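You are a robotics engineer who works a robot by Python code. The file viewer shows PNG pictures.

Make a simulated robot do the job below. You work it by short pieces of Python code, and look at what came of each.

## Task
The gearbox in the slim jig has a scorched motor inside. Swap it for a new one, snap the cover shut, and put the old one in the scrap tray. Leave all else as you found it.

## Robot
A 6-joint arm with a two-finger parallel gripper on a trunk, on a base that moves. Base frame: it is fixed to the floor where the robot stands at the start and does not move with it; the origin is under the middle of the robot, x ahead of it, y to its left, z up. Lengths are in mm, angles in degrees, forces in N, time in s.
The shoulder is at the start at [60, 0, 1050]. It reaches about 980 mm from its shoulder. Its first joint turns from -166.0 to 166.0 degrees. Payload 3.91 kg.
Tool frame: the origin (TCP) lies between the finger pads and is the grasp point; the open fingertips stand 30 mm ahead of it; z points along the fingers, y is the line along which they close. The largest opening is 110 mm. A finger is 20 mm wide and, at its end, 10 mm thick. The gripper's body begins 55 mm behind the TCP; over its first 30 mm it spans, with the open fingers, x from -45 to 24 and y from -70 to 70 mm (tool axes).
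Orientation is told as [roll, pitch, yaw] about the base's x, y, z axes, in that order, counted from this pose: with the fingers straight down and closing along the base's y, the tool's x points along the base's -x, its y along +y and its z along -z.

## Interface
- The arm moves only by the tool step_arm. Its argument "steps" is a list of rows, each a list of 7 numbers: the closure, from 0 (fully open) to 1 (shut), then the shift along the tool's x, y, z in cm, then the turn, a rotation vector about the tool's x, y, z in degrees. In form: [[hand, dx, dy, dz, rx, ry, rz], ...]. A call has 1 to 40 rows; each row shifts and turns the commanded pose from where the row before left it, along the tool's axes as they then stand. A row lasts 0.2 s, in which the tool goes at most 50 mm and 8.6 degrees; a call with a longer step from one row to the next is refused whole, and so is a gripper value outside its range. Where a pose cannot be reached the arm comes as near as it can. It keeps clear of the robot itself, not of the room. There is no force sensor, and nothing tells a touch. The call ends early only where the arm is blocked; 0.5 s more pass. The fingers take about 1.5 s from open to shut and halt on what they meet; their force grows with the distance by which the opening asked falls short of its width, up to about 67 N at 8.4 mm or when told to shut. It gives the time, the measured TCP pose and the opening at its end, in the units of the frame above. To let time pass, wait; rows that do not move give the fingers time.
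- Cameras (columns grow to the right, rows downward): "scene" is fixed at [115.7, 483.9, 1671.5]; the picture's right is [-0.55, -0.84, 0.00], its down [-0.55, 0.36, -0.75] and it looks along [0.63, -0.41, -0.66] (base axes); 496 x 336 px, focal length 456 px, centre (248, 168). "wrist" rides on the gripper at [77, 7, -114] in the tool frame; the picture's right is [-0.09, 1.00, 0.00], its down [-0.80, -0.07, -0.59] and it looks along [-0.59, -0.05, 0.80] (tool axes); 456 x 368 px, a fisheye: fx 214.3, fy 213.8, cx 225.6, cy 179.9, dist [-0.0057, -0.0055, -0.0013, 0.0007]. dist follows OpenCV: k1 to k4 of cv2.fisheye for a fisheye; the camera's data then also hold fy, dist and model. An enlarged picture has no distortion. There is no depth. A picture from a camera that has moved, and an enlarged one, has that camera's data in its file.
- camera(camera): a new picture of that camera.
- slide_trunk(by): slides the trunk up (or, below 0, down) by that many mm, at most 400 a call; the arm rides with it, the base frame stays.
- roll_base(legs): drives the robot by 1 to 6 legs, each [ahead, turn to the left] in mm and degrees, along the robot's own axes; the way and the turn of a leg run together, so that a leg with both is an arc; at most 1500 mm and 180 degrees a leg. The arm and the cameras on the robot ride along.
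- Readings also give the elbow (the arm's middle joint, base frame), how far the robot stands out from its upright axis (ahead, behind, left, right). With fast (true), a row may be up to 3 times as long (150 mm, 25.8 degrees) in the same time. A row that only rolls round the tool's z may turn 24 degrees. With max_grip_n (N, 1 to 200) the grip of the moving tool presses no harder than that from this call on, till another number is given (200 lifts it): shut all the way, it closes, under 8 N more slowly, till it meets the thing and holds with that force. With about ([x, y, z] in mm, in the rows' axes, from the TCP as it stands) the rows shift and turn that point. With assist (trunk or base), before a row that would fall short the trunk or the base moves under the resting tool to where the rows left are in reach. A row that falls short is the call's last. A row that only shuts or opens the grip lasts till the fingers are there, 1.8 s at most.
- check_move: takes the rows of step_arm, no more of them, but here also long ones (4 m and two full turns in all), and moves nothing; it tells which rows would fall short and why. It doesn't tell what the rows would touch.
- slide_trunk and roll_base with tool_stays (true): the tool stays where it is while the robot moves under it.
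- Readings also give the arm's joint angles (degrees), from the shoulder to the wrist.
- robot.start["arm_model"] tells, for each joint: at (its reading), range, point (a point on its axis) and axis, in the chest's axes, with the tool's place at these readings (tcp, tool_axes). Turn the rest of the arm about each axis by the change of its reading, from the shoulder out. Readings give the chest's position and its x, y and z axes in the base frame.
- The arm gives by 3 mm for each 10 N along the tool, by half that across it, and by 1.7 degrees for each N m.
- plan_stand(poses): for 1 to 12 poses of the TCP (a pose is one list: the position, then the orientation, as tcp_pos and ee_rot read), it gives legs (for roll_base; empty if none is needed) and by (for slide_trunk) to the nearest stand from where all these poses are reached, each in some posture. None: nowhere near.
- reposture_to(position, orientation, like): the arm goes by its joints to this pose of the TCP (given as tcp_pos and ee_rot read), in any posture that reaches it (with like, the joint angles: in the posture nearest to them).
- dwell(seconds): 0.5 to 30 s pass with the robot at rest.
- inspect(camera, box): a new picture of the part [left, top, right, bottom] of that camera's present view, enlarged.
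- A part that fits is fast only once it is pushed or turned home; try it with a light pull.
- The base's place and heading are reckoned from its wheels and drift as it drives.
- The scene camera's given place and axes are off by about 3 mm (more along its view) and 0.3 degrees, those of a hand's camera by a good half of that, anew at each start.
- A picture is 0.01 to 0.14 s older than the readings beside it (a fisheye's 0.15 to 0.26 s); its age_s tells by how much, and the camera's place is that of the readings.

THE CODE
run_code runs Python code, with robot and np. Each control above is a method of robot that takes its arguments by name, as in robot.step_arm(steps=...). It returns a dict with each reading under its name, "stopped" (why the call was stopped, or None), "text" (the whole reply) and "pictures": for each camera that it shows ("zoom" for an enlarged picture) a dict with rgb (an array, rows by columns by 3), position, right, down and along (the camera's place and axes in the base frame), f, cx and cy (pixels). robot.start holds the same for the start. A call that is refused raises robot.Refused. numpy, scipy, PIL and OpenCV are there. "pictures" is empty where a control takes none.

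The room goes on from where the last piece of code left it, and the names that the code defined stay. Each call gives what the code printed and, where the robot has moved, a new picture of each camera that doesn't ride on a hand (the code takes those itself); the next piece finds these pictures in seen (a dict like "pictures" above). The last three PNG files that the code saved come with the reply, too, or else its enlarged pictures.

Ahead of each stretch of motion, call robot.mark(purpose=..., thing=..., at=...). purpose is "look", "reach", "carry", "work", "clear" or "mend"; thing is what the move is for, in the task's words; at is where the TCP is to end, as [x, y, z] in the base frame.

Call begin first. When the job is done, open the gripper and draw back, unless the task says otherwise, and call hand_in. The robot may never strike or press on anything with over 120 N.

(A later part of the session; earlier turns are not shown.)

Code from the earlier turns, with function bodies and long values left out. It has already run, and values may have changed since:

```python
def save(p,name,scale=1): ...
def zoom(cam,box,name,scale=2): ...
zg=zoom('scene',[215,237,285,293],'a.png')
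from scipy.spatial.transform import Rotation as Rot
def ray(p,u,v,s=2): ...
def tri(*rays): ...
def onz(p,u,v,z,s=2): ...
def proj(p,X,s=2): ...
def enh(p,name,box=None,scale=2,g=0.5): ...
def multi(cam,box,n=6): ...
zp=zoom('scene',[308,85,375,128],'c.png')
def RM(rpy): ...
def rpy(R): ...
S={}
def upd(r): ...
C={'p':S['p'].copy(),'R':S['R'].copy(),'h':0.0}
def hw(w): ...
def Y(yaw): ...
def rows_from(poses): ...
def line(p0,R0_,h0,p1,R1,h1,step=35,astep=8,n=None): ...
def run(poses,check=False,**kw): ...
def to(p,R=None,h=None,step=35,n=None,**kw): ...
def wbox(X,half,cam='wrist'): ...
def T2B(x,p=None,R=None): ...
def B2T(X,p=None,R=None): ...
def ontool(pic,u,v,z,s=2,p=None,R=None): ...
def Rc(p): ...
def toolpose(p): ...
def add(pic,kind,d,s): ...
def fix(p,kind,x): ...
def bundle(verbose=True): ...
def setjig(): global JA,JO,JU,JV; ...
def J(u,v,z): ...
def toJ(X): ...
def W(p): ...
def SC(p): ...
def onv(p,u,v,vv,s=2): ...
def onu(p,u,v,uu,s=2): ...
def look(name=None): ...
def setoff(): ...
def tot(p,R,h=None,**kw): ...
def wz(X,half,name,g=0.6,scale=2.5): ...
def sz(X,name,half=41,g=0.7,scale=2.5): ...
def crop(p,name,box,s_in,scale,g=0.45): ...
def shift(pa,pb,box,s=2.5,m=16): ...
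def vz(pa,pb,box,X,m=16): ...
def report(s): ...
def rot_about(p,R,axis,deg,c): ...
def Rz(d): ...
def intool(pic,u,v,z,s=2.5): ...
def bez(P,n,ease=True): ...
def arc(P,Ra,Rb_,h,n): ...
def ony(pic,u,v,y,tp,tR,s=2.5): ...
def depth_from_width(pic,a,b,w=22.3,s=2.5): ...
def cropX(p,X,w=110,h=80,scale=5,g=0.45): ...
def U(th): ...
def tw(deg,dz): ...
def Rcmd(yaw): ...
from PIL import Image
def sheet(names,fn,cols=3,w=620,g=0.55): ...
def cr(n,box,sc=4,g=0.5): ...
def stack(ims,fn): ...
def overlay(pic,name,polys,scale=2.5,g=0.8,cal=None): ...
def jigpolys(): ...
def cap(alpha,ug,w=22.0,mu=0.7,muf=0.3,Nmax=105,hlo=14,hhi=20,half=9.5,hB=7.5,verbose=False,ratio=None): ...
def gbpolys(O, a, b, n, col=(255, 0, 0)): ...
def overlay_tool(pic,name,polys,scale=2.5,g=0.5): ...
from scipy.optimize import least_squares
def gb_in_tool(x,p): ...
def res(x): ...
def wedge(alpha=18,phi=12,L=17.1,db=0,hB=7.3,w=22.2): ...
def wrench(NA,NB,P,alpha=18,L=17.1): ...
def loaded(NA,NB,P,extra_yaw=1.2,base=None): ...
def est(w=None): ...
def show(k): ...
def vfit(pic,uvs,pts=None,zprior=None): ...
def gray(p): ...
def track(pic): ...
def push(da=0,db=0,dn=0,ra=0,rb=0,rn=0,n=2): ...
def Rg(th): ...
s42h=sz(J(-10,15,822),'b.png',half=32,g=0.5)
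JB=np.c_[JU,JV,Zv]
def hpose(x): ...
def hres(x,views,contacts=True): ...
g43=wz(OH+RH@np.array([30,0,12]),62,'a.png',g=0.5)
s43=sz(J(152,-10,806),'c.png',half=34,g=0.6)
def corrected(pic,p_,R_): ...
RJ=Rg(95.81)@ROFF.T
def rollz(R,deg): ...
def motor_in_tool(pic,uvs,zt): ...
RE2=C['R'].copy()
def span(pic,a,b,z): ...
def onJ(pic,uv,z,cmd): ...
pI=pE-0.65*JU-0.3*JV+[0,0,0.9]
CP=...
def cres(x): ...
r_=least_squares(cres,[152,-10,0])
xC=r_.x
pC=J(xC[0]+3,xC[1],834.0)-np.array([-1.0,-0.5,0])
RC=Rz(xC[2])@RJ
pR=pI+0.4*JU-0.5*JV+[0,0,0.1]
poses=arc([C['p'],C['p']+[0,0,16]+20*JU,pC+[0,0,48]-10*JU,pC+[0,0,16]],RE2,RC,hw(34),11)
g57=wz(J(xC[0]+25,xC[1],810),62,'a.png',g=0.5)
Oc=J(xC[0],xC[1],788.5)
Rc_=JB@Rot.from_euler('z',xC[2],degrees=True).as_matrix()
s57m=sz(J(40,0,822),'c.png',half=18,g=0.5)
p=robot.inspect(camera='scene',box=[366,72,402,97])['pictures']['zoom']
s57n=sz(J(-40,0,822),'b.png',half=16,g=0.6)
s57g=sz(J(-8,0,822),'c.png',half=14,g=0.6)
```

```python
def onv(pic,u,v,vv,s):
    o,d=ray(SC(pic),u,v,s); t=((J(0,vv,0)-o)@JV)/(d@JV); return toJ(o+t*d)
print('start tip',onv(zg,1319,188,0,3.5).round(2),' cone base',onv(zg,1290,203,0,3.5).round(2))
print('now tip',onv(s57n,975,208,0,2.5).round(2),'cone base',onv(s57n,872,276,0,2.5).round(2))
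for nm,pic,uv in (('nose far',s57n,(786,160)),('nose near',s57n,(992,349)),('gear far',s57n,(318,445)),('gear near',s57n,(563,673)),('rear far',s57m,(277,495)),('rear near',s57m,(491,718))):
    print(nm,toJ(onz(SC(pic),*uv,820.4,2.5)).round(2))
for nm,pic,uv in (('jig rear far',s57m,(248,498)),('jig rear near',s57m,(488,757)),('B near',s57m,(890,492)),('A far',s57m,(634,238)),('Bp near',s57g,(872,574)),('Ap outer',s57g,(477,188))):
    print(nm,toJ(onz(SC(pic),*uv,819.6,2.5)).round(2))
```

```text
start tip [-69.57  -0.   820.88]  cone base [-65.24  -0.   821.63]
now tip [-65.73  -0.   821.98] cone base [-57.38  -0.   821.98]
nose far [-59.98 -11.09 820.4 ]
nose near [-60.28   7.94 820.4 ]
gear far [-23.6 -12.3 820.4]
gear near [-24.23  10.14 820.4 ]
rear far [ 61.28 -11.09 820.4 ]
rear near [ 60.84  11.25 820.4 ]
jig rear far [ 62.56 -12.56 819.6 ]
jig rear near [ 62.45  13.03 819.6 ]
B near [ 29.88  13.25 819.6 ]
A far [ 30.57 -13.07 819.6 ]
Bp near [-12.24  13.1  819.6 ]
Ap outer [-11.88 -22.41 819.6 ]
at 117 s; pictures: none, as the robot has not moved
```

```python
print('start: nose near corner',toJ(onz(SC(zg),1318,283,820.4,3.5)).round(2),'rear near',toJ(onz(SC(zg),457,868,820.4,3.5)).round(2),'tip',toJ(onz(SC(zg),1319,188,820.5,3.5)).round(2))
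for nm,uv,z in (('tip',(975,208),820.4),('cone base',(872,276),820.4),('stub rear',(392,583),820.4),('block top rear-near',(497,560),823.4),('block top front-near',(697,432),823.4),('block top front-far',(612,340),823.4),('tab near',(532,598),820.4),('tab far',(398,472),820.4),('small part flange',(708,478),815.5),('small part tip',(778,408),815.5)):
    print(nm,toJ(onz(SC(s57n),*uv,z,2.5)).round(2))
p=robot.inspect(camera='scene',box=[318,105,346,124])['pictures']['zoom']; enh(p,'a.png',None,2.5,0.7)
im=Image.fromarray(zp['rgb']).crop((150,205,250,255)).resize((1400,700),Image.BICUBIC); im.save('b.png')
enh(g43,'c.png',None,2.5,0.5)
```

```text
start: nose near corner [-60.98   9.7  820.4 ] rear near [ 59.94  10.85 820.4 ] tip [-69.78  -0.22 820.5 ]
tip [-66.6   -0.92 820.4 ]
cone base [-58.23  -0.92 820.4 ]
stub rear [-20.49  -1.47 820.4 ]
block top rear-near [-25.02   2.94 823.4 ]
block top front-near [-40.6    3.18 823.4 ]
block top front-far [-41.1   -5.41 823.4 ]
tab near [-26.35   4.7  820.4 ]
tab far [-26.08  -7.67 820.4 ]
small part flange [-42.97   1.68 815.5 ]
small part tip [-49.76   0.3  815.5 ]
at 117 s; pictures: a.png, b.png, c.png
```

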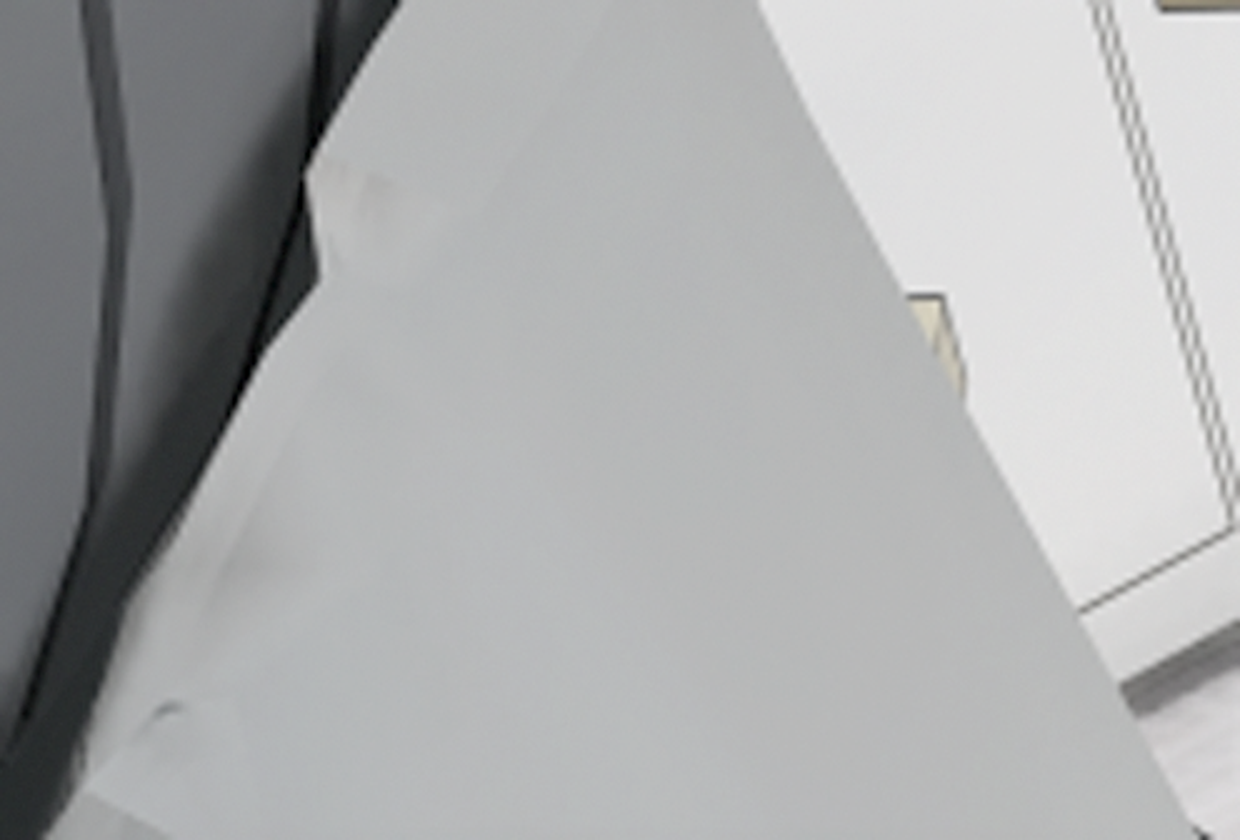

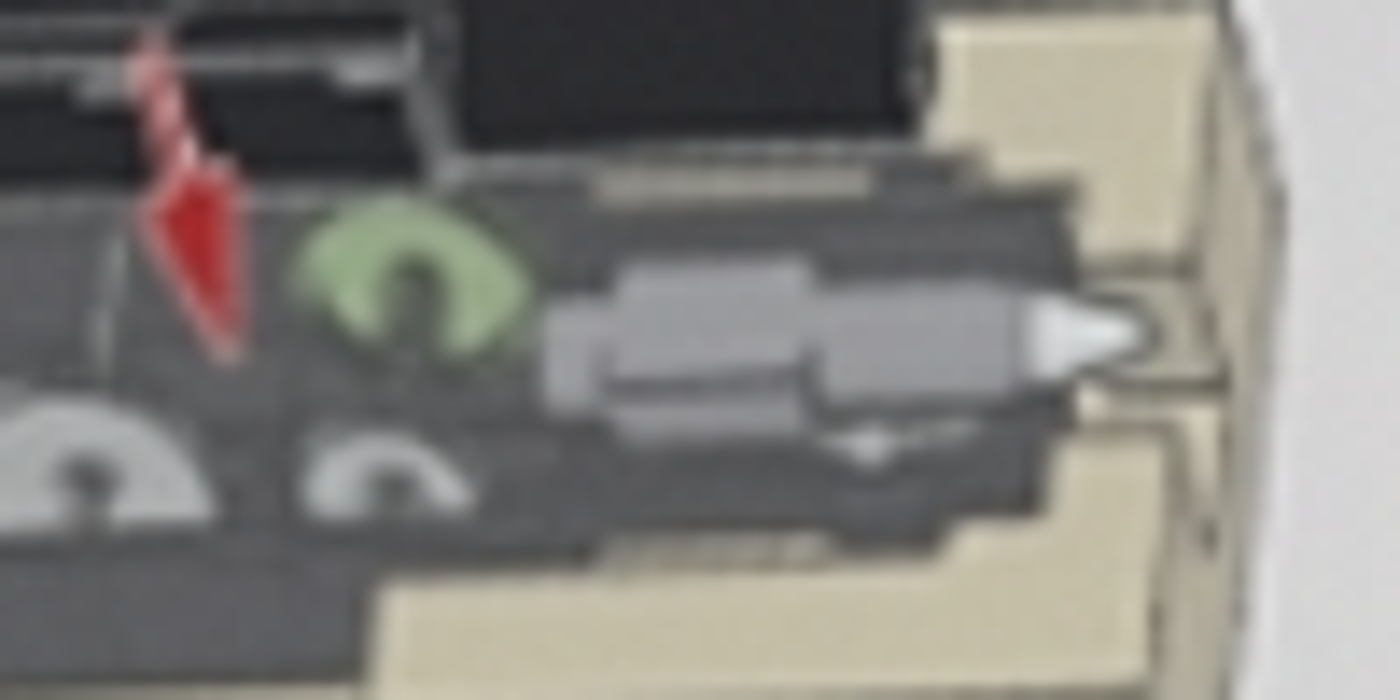

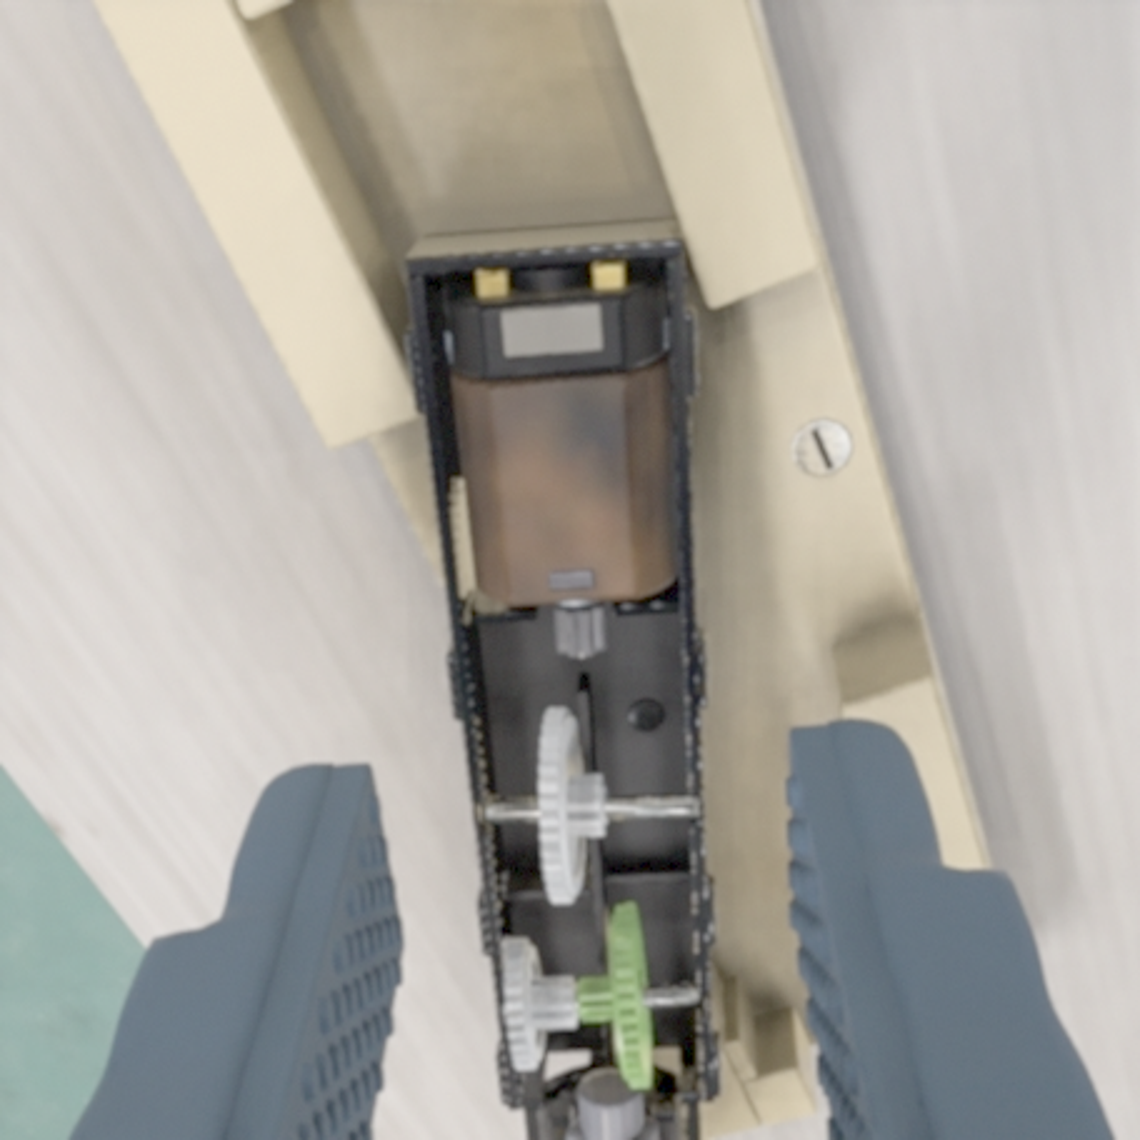

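```python
RS=Rz(0.75)@RJ
pSh=J(-37,-1.2,851.2)-np.array([-1.0,-0.2,0])
robot.mark(purpose='mend',thing='gearbox output shaft',at=list(map(float,pSh)))
p0=C['p'].copy()
poses=arc([p0,p0+[0,0,32]-15*JU,pSh+[0,0,32]+20*JU,pSh+[0,0,12]],C['R'],RS,hw(24),7)
for p_,_,_ in poses: print(toJ(p_).round(),end=' ')
run(poses)
w58=look()
g58=wz(J(-38,-1,820),36,'a.png',g=0.5)
g58w=wz(J(0,0,820),85,'c.png',g=0.5)
s58=sz(J(-40,0,822),'b.png',half=16,g=0.6)
```

```text
[142.  -9. 862.] [115.  -8. 870.] [ 80.  -7. 875.] [ 43.  -5. 876.] [  8.  -4. 875.] [-20.  -3. 871.] [-37.  -2. 863.] t 119.1 tcp [654.9, 96.2, 864.0] rot [-0.1, 0.5, -83.8] w 23.7 stopped None
   cmd [654.93  96.85 863.2 ] [ -0.02   0.31 -83.56] err [-0.03 -0.65  0.8 ]
   true J [-37.64  -1.41 865.31] rpy [ -0.24   0.54 -83.87] off [-0.72 -0.81  2.11]
at 119 s; pictures: scene, a.png, c.png, b.png
```

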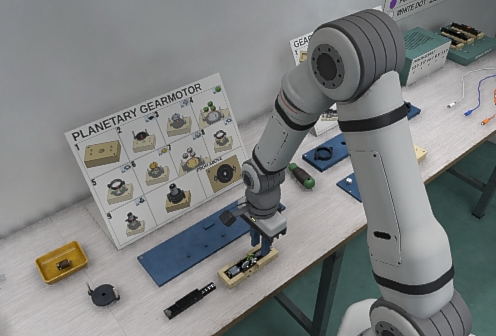

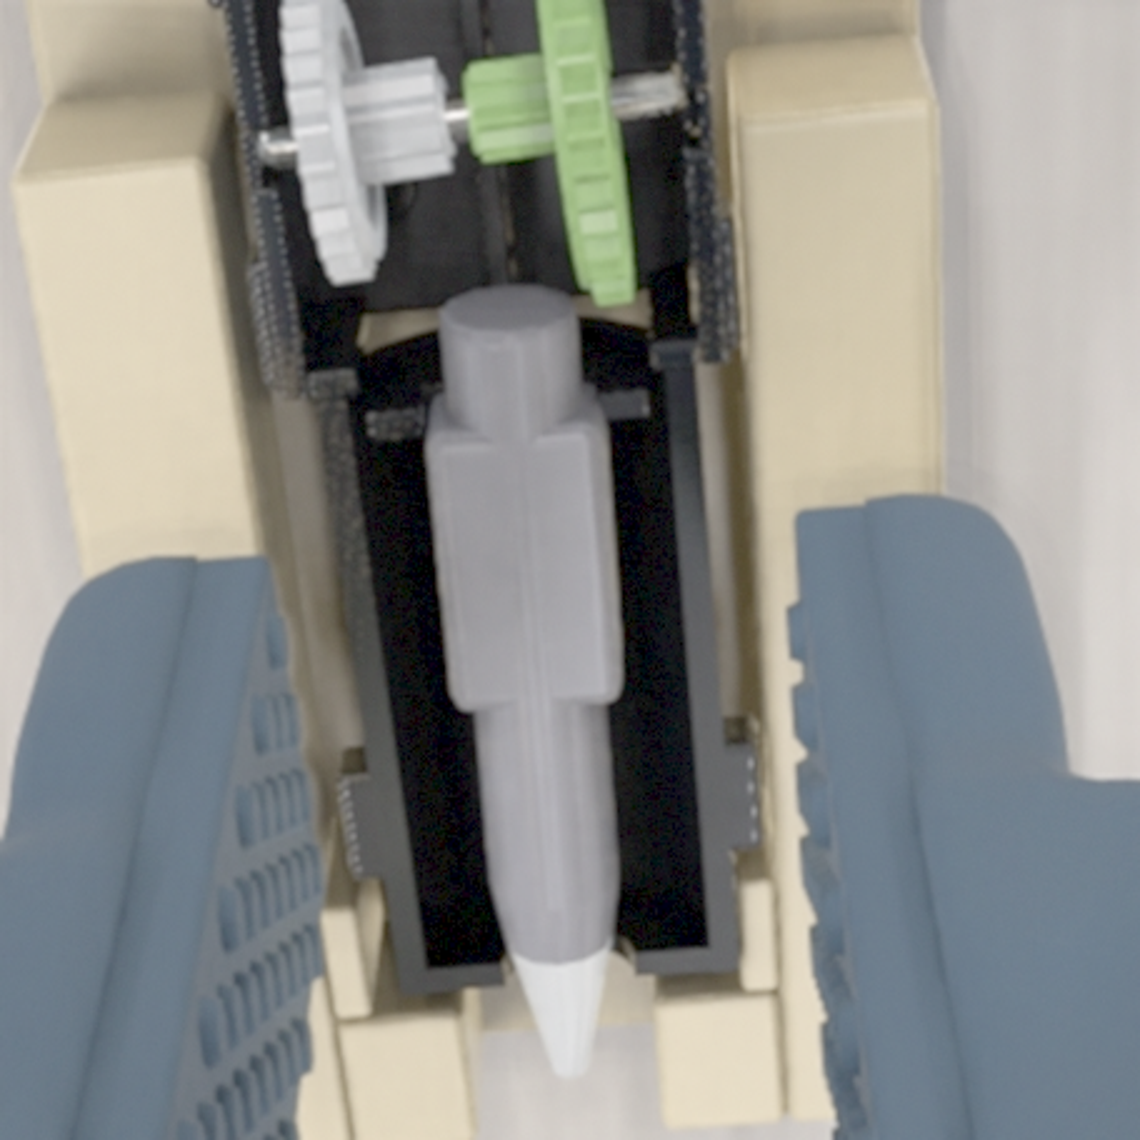

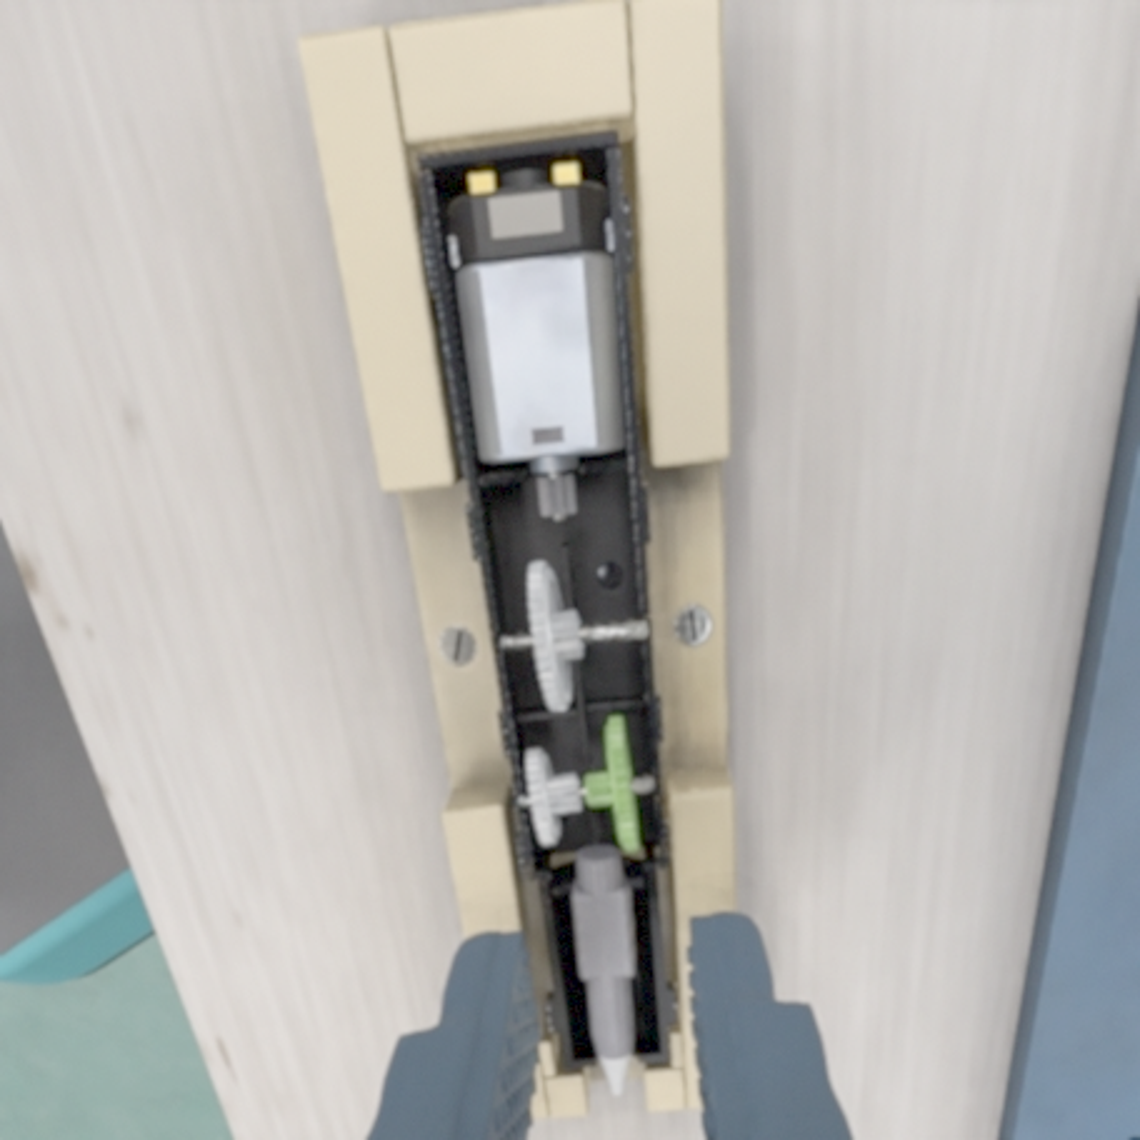

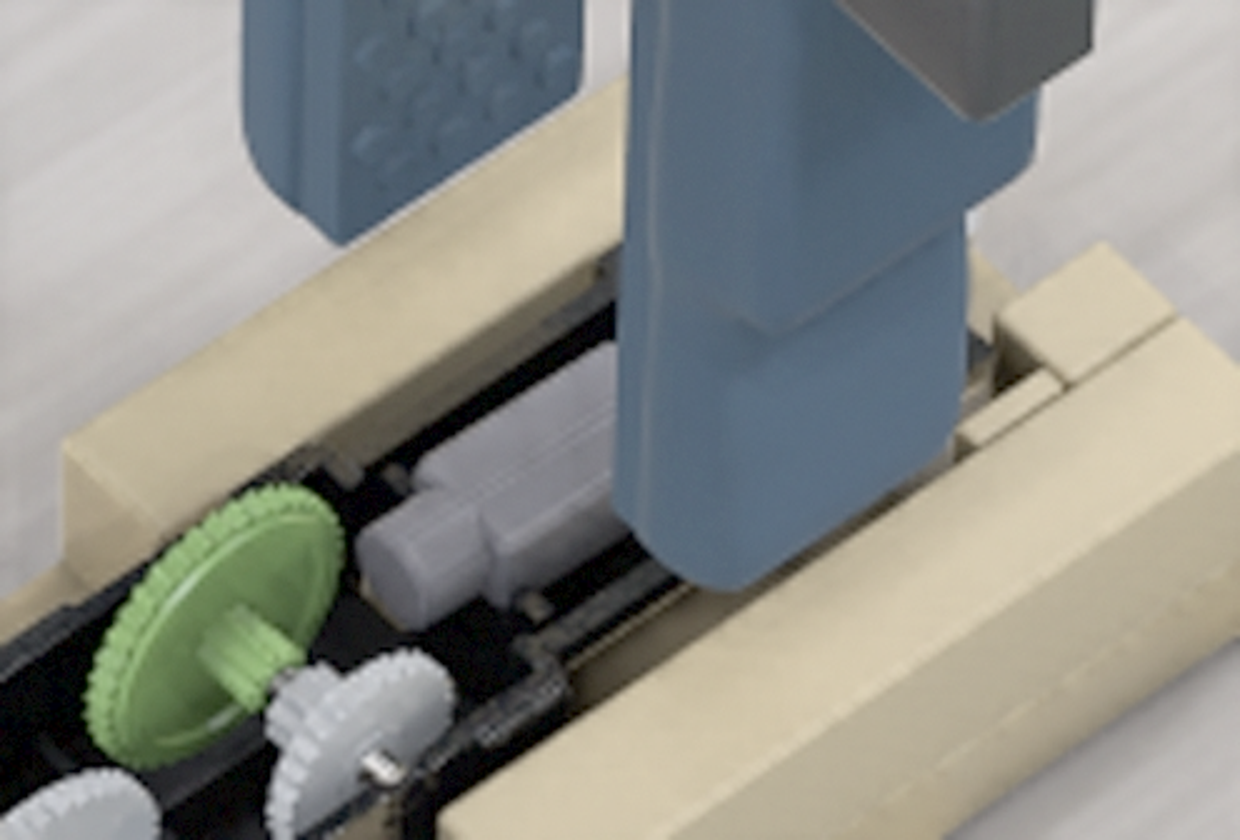

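```python
pts=[J(71.7,22.2,819.6),J(30,22.2,819.6),J(30,13.2,819.6),J(30,-13.2,819.6),J(30,-22.2,819.6),J(-12.4,22.2,819.6),J(-12.4,13.2,819.6),J(-12.4,-13.2,819.6),J(-12.4,-22.2,819.6),J(62.7,13.2,819.6),J(62.7,-13.2,819.6)]
uvs=[(300,40),(383,492),(455,486),(653,467),(728,460),(444,812),(505,806),(672,792),(733,786),(406,144),(633,117)]
p58,R58,r=vfit(g58w,uvs,pts); print('true-cmd',p58-C['p'],toJ(p58),r.x.round(2),(r.fun[:22]*2.5).round(0))
q58w=corrected(g58w,p58,R58); q58=corrected(g58,p58,R58)
for nm,a,b in [('axle1 near',ray(q58w,502,642,2.5),ray(SC(s57g),517,742,2.5)),('axle1 far',ray(q58w,648,630,2.5),ray(SC(s57g),283,503,2.5)),('axle2 near',ray(q58,262,148,2.5),ray(SC(s57g),824,538,2.5)),
   ('tip',ray(q58,569,1074,2.5),ray(SC(s57n),975,208,2.5)),('stub',ray(q58,509,308,2.5),ray(SC(s57n),392,583,2.5)),('block front near',ray(q58,452,708,2.5),ray(SC(s57n),697,432,2.5)),('block front far',ray(q58,620,698,2.5),ray(SC(s57n),612,340,2.5)),
   ('nose near',ray(q58,404,995,2.5),ray(SC(s57n),992,349,2.5)),('nose far',ray(q58,741,972,2.5),ray(SC(s57n),786,160,2.5)),('tab near',ray(q58,392,424,2.5),ray(SC(s57n),532,598,2.5)),
   ('rear near',ray(q58w,419,156,2.5),ray(SC(s57m),491,718,2.5)),('rear far',ray(q58w,619,132,2.5),ray(SC(s57m),277,495,2.5))]:
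    X,e=tri(a,b); print(nm,toJ(X).round(2),e)
im=Image.fromarray(((s57n['rgb']/255.)**0.45*255).astype(np.uint8)).crop((220,120,340,220)).resize((1200,1000),Image.BICUBIC); im.save('a.png')
im=Image.fromarray(((s42h['rgb']/255.)**0.45*255).astype(np.uint8)).crop((380,40,470,110)).resize((1260,980),Image.BICUBIC); im.save('b.png')
```

```text
true-cmd [-0.2   0.62  1.73] [-36.26  -2.08 864.93] [ 0.52  1.43 -0.38  0.   -0.01 -0.09] [ 3. -1.  4.  1. -1.  0.  1. -1. -5. -1.  2. -1. -2.  1. -0.  1. -3.  2.
 -4. -0.  3. -1.]
axle1 near [ 10.99   9.72 820.12] [0.01, 0.01]
axle1 far [ 11.11 -11.16 820.7 ] [0.19, 0.19]
axle2 near [-11.32  10.14 820.81] [0.18, 0.18]
tip [-66.06  -0.21 821.78] [0.19, 0.19]
stub [-20.3   -1.12 821.01] [0.1, 0.1]
block front near [-40.31   3.79 824.57] [0.28, 0.28]
block front far [-40.95  -5.13 823.92] [0.11, 0.11]
nose near [-59.68   8.76 821.99] [0.24, 0.24]
nose far [-59.81 -10.59 821.49] [0.37, 0.37]
tab near [-25.74   5.42 821.65] [0.02, 0.02]
rear near [ 61.2   11.45 820.96] [0.19, 0.19]
rear far [ 61.38 -11.16 820.44] [0.12, 0.12]
at 119 s; pictures: a.png, b.png
```

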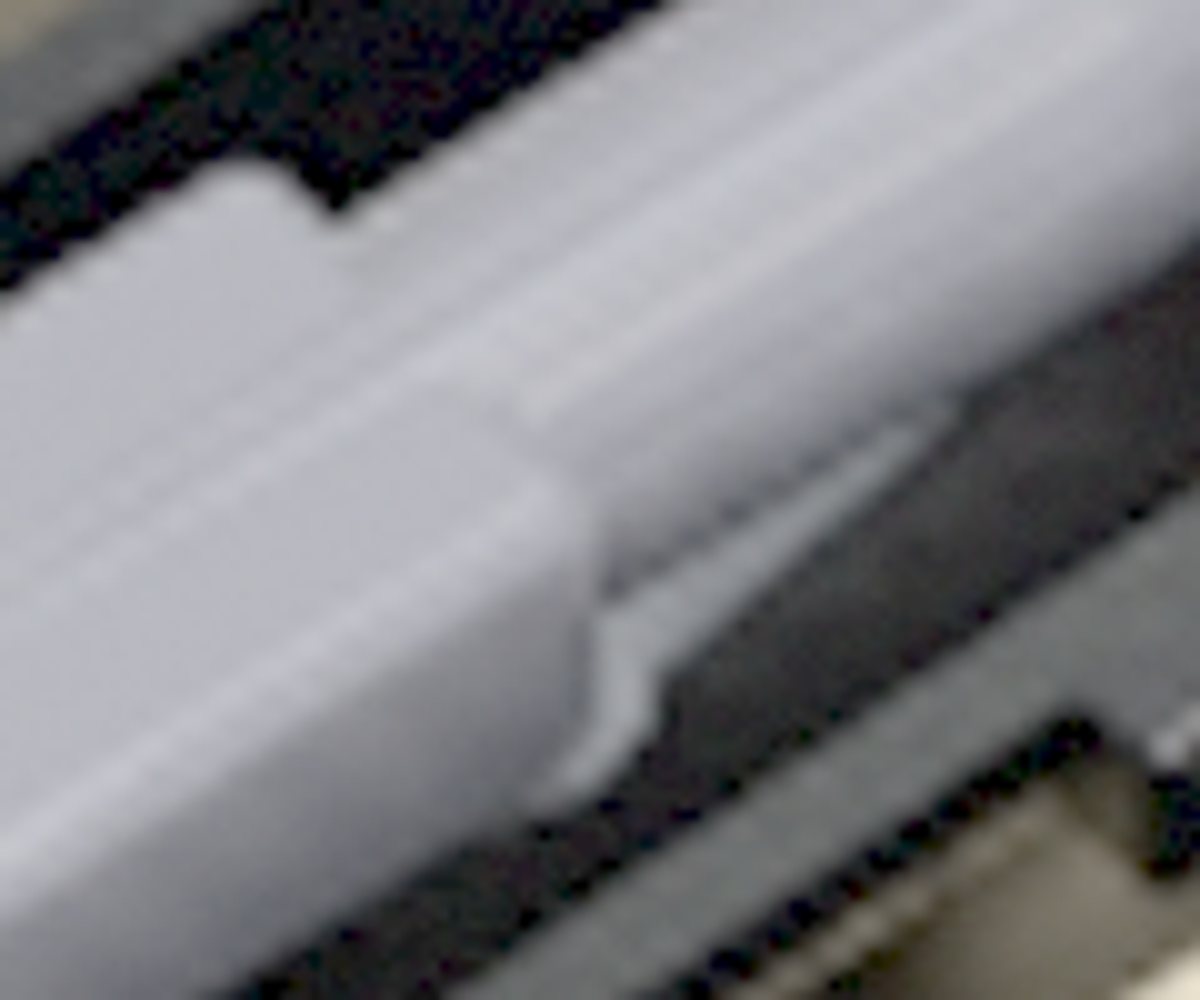

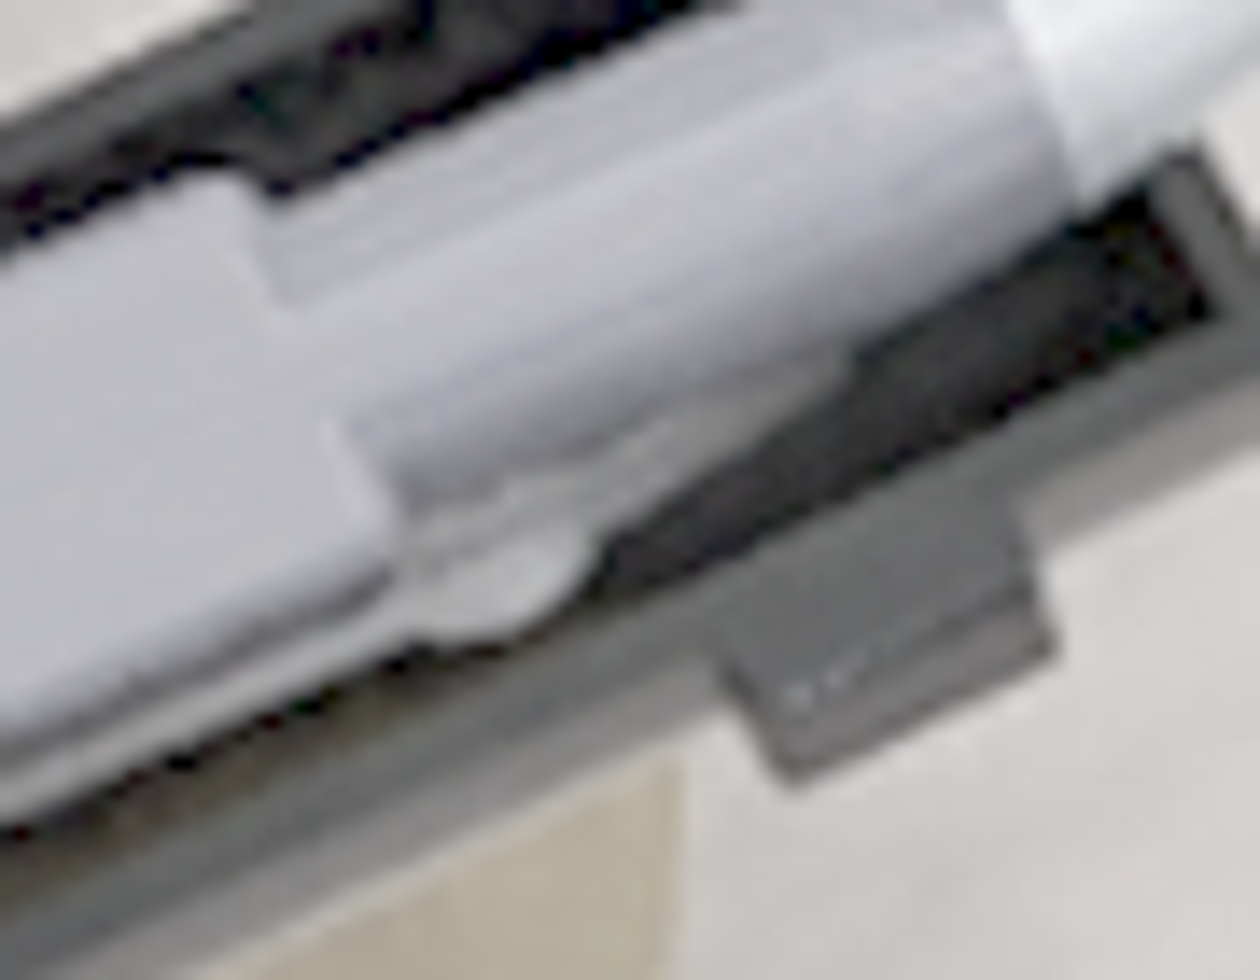

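```python
for nm,a,b in [('end block far inner',(656,1000),(873,203)),('end block far front',(664,1122),(979,133)),('end block near inner',(462,1020),(996,318)),('side block near rear-in',(355,908),(958,428)),('side block far rear-in',(741,882),(715,203)),('wall Bp inner',(197,160),(438,812)),('wall Ap outer',(936,104),(62,445)),('gear shoulder near',(272,394),(563,673)),('gear shoulder far',(728,358),(318,445))]:
    X,e=tri(ray(q58,*a,2.5),ray(SC(s57n),*b,2.5)); print(nm,toJ(X).round(2),e)
zt=p58[2]-824.2
P=np.array([intool(g58,u,v,zt) for u,v in [(428,440),(608,428),(450,710),(622,700)]]); print(P.round(2),P.mean(0))
print(intool(g58,569,1074,zt+2.6),intool(g58,509,308,zt+3))
```

```text
end block far inner [-62.51  -5.57 819.88] [0.22, 0.22]
end block far front [-71.02  -5.46 820.12] [0.2, 0.2]
end block near inner [-62.76   5.85 819.91] [0.41, 0.41]
side block near rear-in [-54.89  11.08 820.26] [0.09, 0.09]
side block far rear-in [-54.26 -10.94 821.12] [0.22, 0.22]
wall Bp inner [-11.79  13.45 820.71] [0.06, 0.06]
wall Ap outer [-12.37 -22.88 819.05] [0.21, 0.21]
gear shoulder near [-23.35  11.23 822.31] [0.07, 0.07]
gear shoulder far [-23.62 -11.98 820.96] [0.27, 0.27]
[[10.22 -5.31 40.73]
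 [10.07  3.8  40.73]
 [-5.03 -5.9  40.73]
 [-5.22  3.29 40.73]] [ 2.51 -1.03 40.73]
[-30.73  -1.83  43.33] [15.57 -0.72 43.73]
at 119 s; pictures: none, as the robot has not moved
```

```python
pSh=C['p']+RS@np.array([-1.0,-1.0,0]); pSh[2]=850.9
robot.mark(purpose='mend',thing='gearbox output shaft',at=list(map(float,pSh)))
run([(pSh+[0,0,4],RS,hw(16)),(pSh,RS,hw(16))])
w59=look()
g59=wz(J(-38,-1,820),36,'a.png',g=0.5)
s59=sz(J(-40,0,822),'b.png',half=16,g=0.6)
```

```text
t 120.0 tcp [654.4, 94.6, 851.4] rot [0.1, 0.1, -83.8] w 15.7 stopped None
   cmd [654.05  95.75 850.9 ] [ -0.02   0.31 -83.56] err [ 0.35 -1.15  0.5 ]
   true J [-38.57  -0.01 850.89] rpy [  0.07   0.22 -83.85] off [-1.14 -0.77 -0.01]
at 120 s; pictures: scene, a.png, b.png
```

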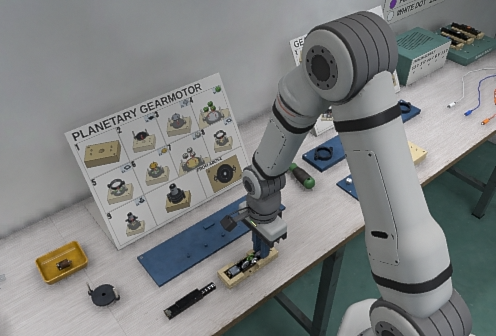

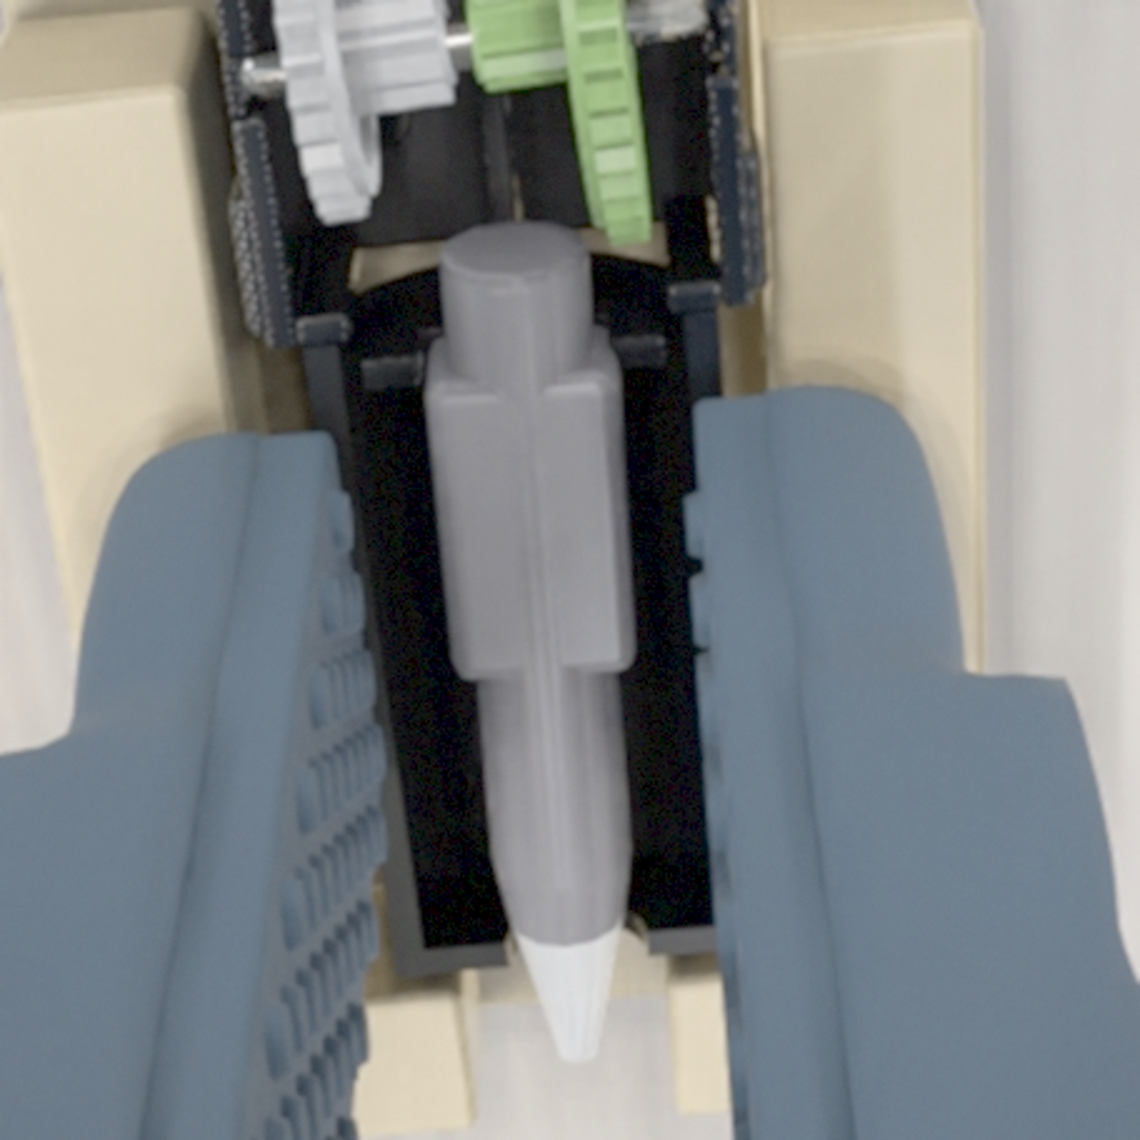

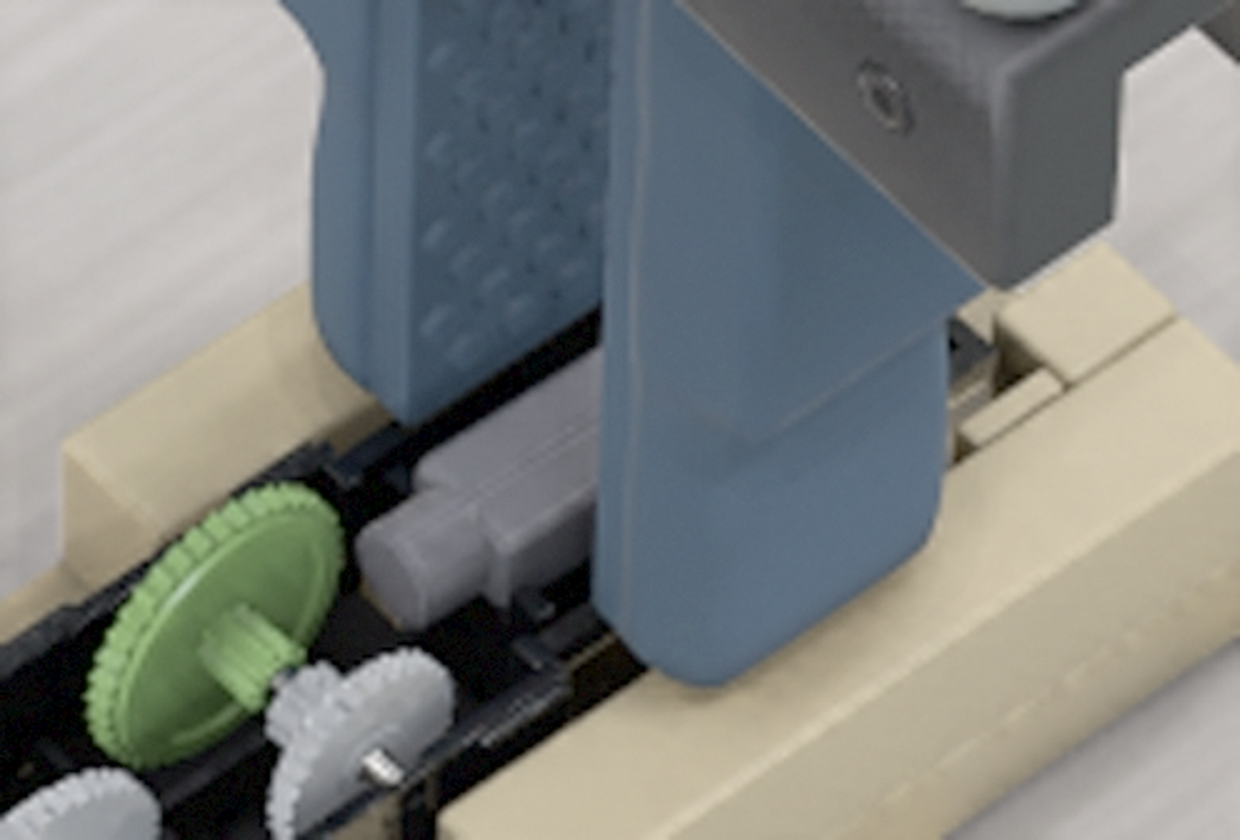

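```python
pSh=pSh+RS@np.array([0,0.4,0])
run([(pSh,RS,1.0)],max_grip_n=9)
g60=wz(J(-38,-1,820),36,'c.png',g=0.5)
assert 7<S['w']<11
pSa=pSh+[0,0,13]+RS@np.array([0,17,0])
robot.mark(purpose='mend',thing='gearbox output shaft',at=list(map(float,pSa)))
run([(pSh+[0,0,3],RS,1.0),(pSh+[0,0,9],RS,1.0),(pSh+[0,0,13]+RS@np.array([0,6,0]),RS,1.0),(pSa,RS,1.0)])
w61=look()
g61=wz(J(-40,-6,820),36,'a.png',g=0.4)
s61=sz(J(-40,0,822),'b.png',half=16,g=0.5)
```

```text
t 121.0 tcp [654.3, 94.7, 851.4] rot [0.1, 0.1, -83.8] w 7.2 stopped None
   cmd [654.45  95.79 850.9 ] [ -0.02   0.31 -83.56] err [-0.15 -1.09  0.5 ]
t 122.3 tcp [671.7, 97.4, 863.5] rot [0.0, 0.1, -83.8] w 7.2 stopped None
   cmd [671.34  97.7  863.89] [ -0.02   0.31 -83.56] err [ 0.36 -0.3  -0.39]
   true J [-38.04 -18.32 866.18] rpy [  0.04   0.16 -83.78] off [-0.27 -0.35  2.29]
at 122 s; pictures: scene, c.png, a.png, b.png
```

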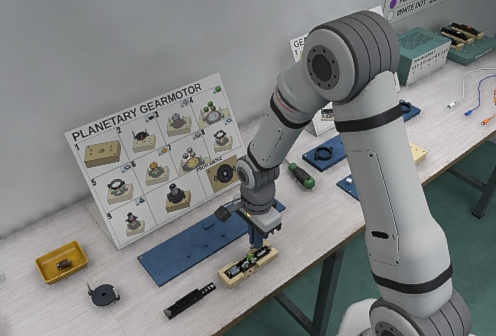

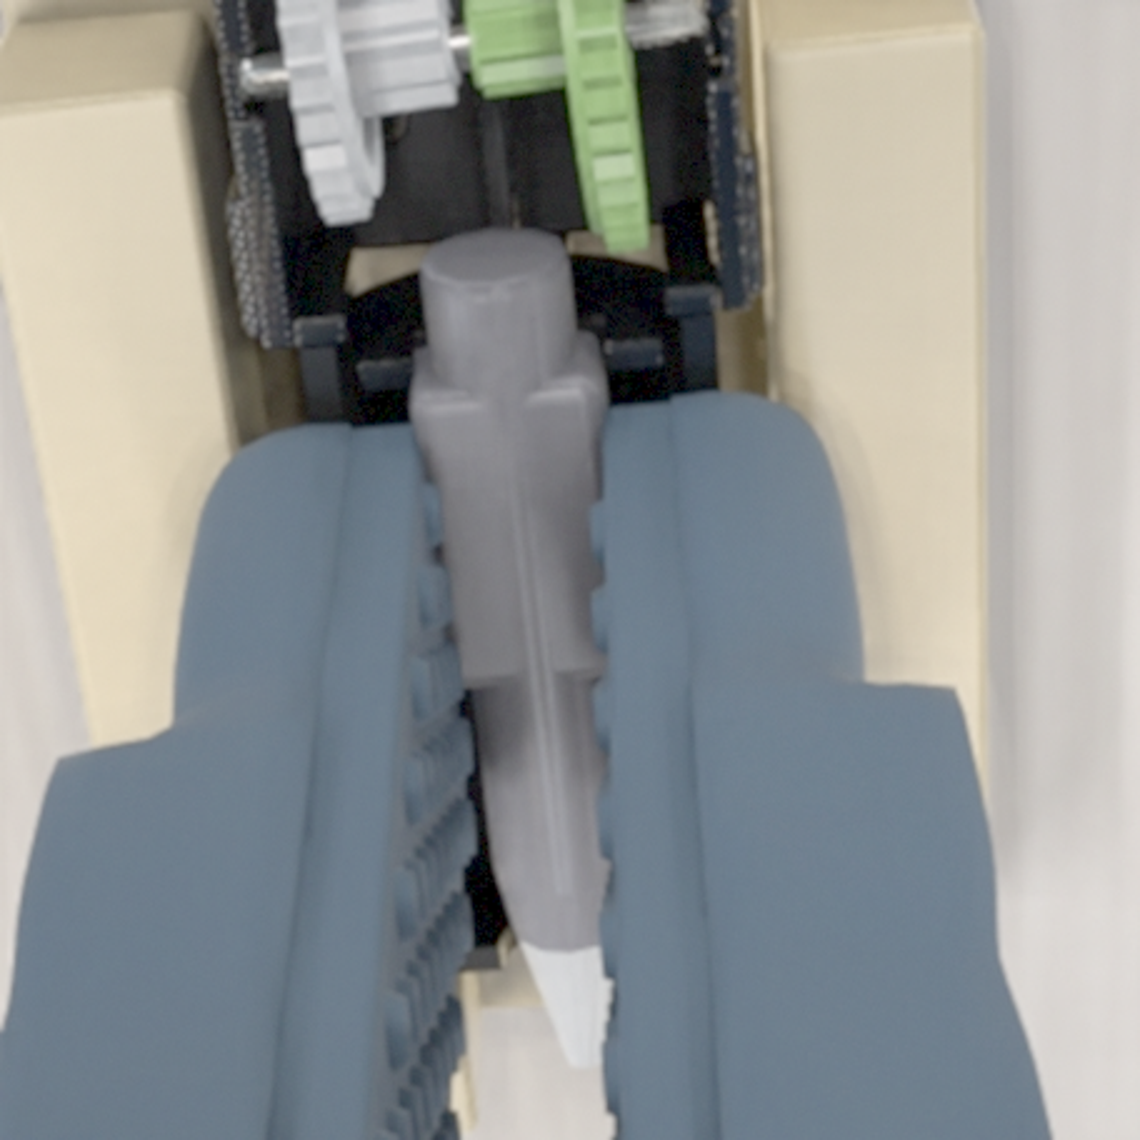

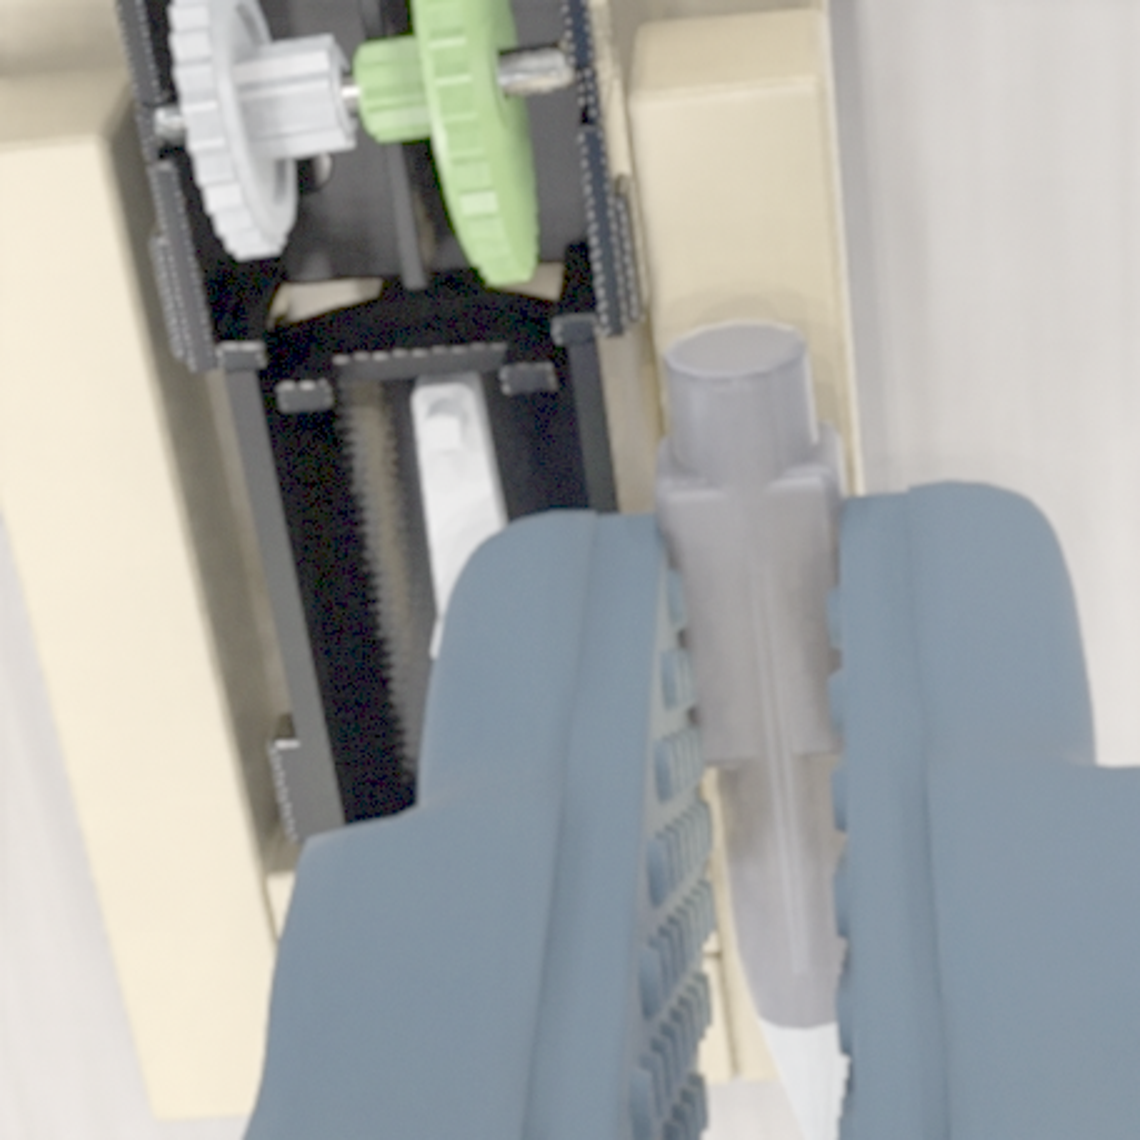

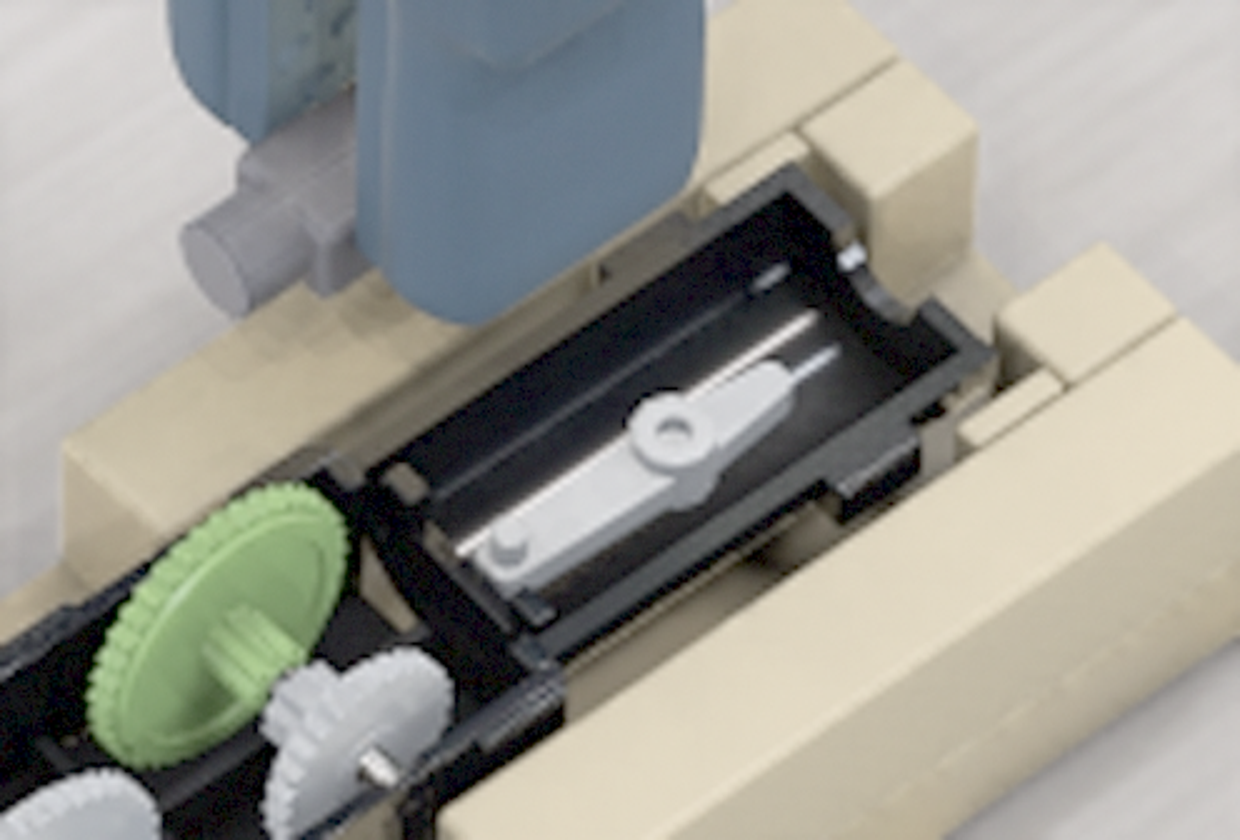

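```python
pz=robot.inspect(camera='scene',box=[368,51,392,68])['pictures']['zoom']; enh(pz,'a.png',None,2.5,0.8)
q=SC(s61)
for nm,uv in (('boss centre',(672,430)),('front end',(783,372)),('rear end',(488,568)),('stub top',(508,540))):
    print(nm,[toJ(onz(q,*uv,z,2.5)).round(1) for z in (816,817,818)], onv(s61,*uv,-0.9,2.5).round(1))
print('rib',[toJ(onz(q,480,588,z,2.5)).round(1) for z in (816,817,818)])
```

```text
boss centre [array([-43.4,  -2.2, 816. ]), array([-42.8,  -1.6, 817. ]), array([-42.3,  -1. , 818. ])] [-42.2  -0.9 818.2]
front end [array([-51.5,  -1.3, 816. ]), array([-51. ,  -0.7, 817. ]), array([-50.5,  -0.1, 818. ])] [-51.2  -0.9 816.7]
rear end [array([-27.9,  -1.2, 816. ]), array([-27.4,  -0.7, 817. ]), array([-26.9,  -0.1, 818. ])] [-27.6  -0.9 816.6]
stub top [array([-30.2,  -2.1, 816. ]), array([-29.7,  -1.5, 817. ]), array([-29.2,  -0.9, 818. ])] [-29.2  -0.9 818.1]
rib [array([-26.6,  -0.4, 816. ]), array([-26.1,   0.2, 817. ]), array([-25.6,   0.8, 818. ])]
at 122 s; pictures: a.png
```

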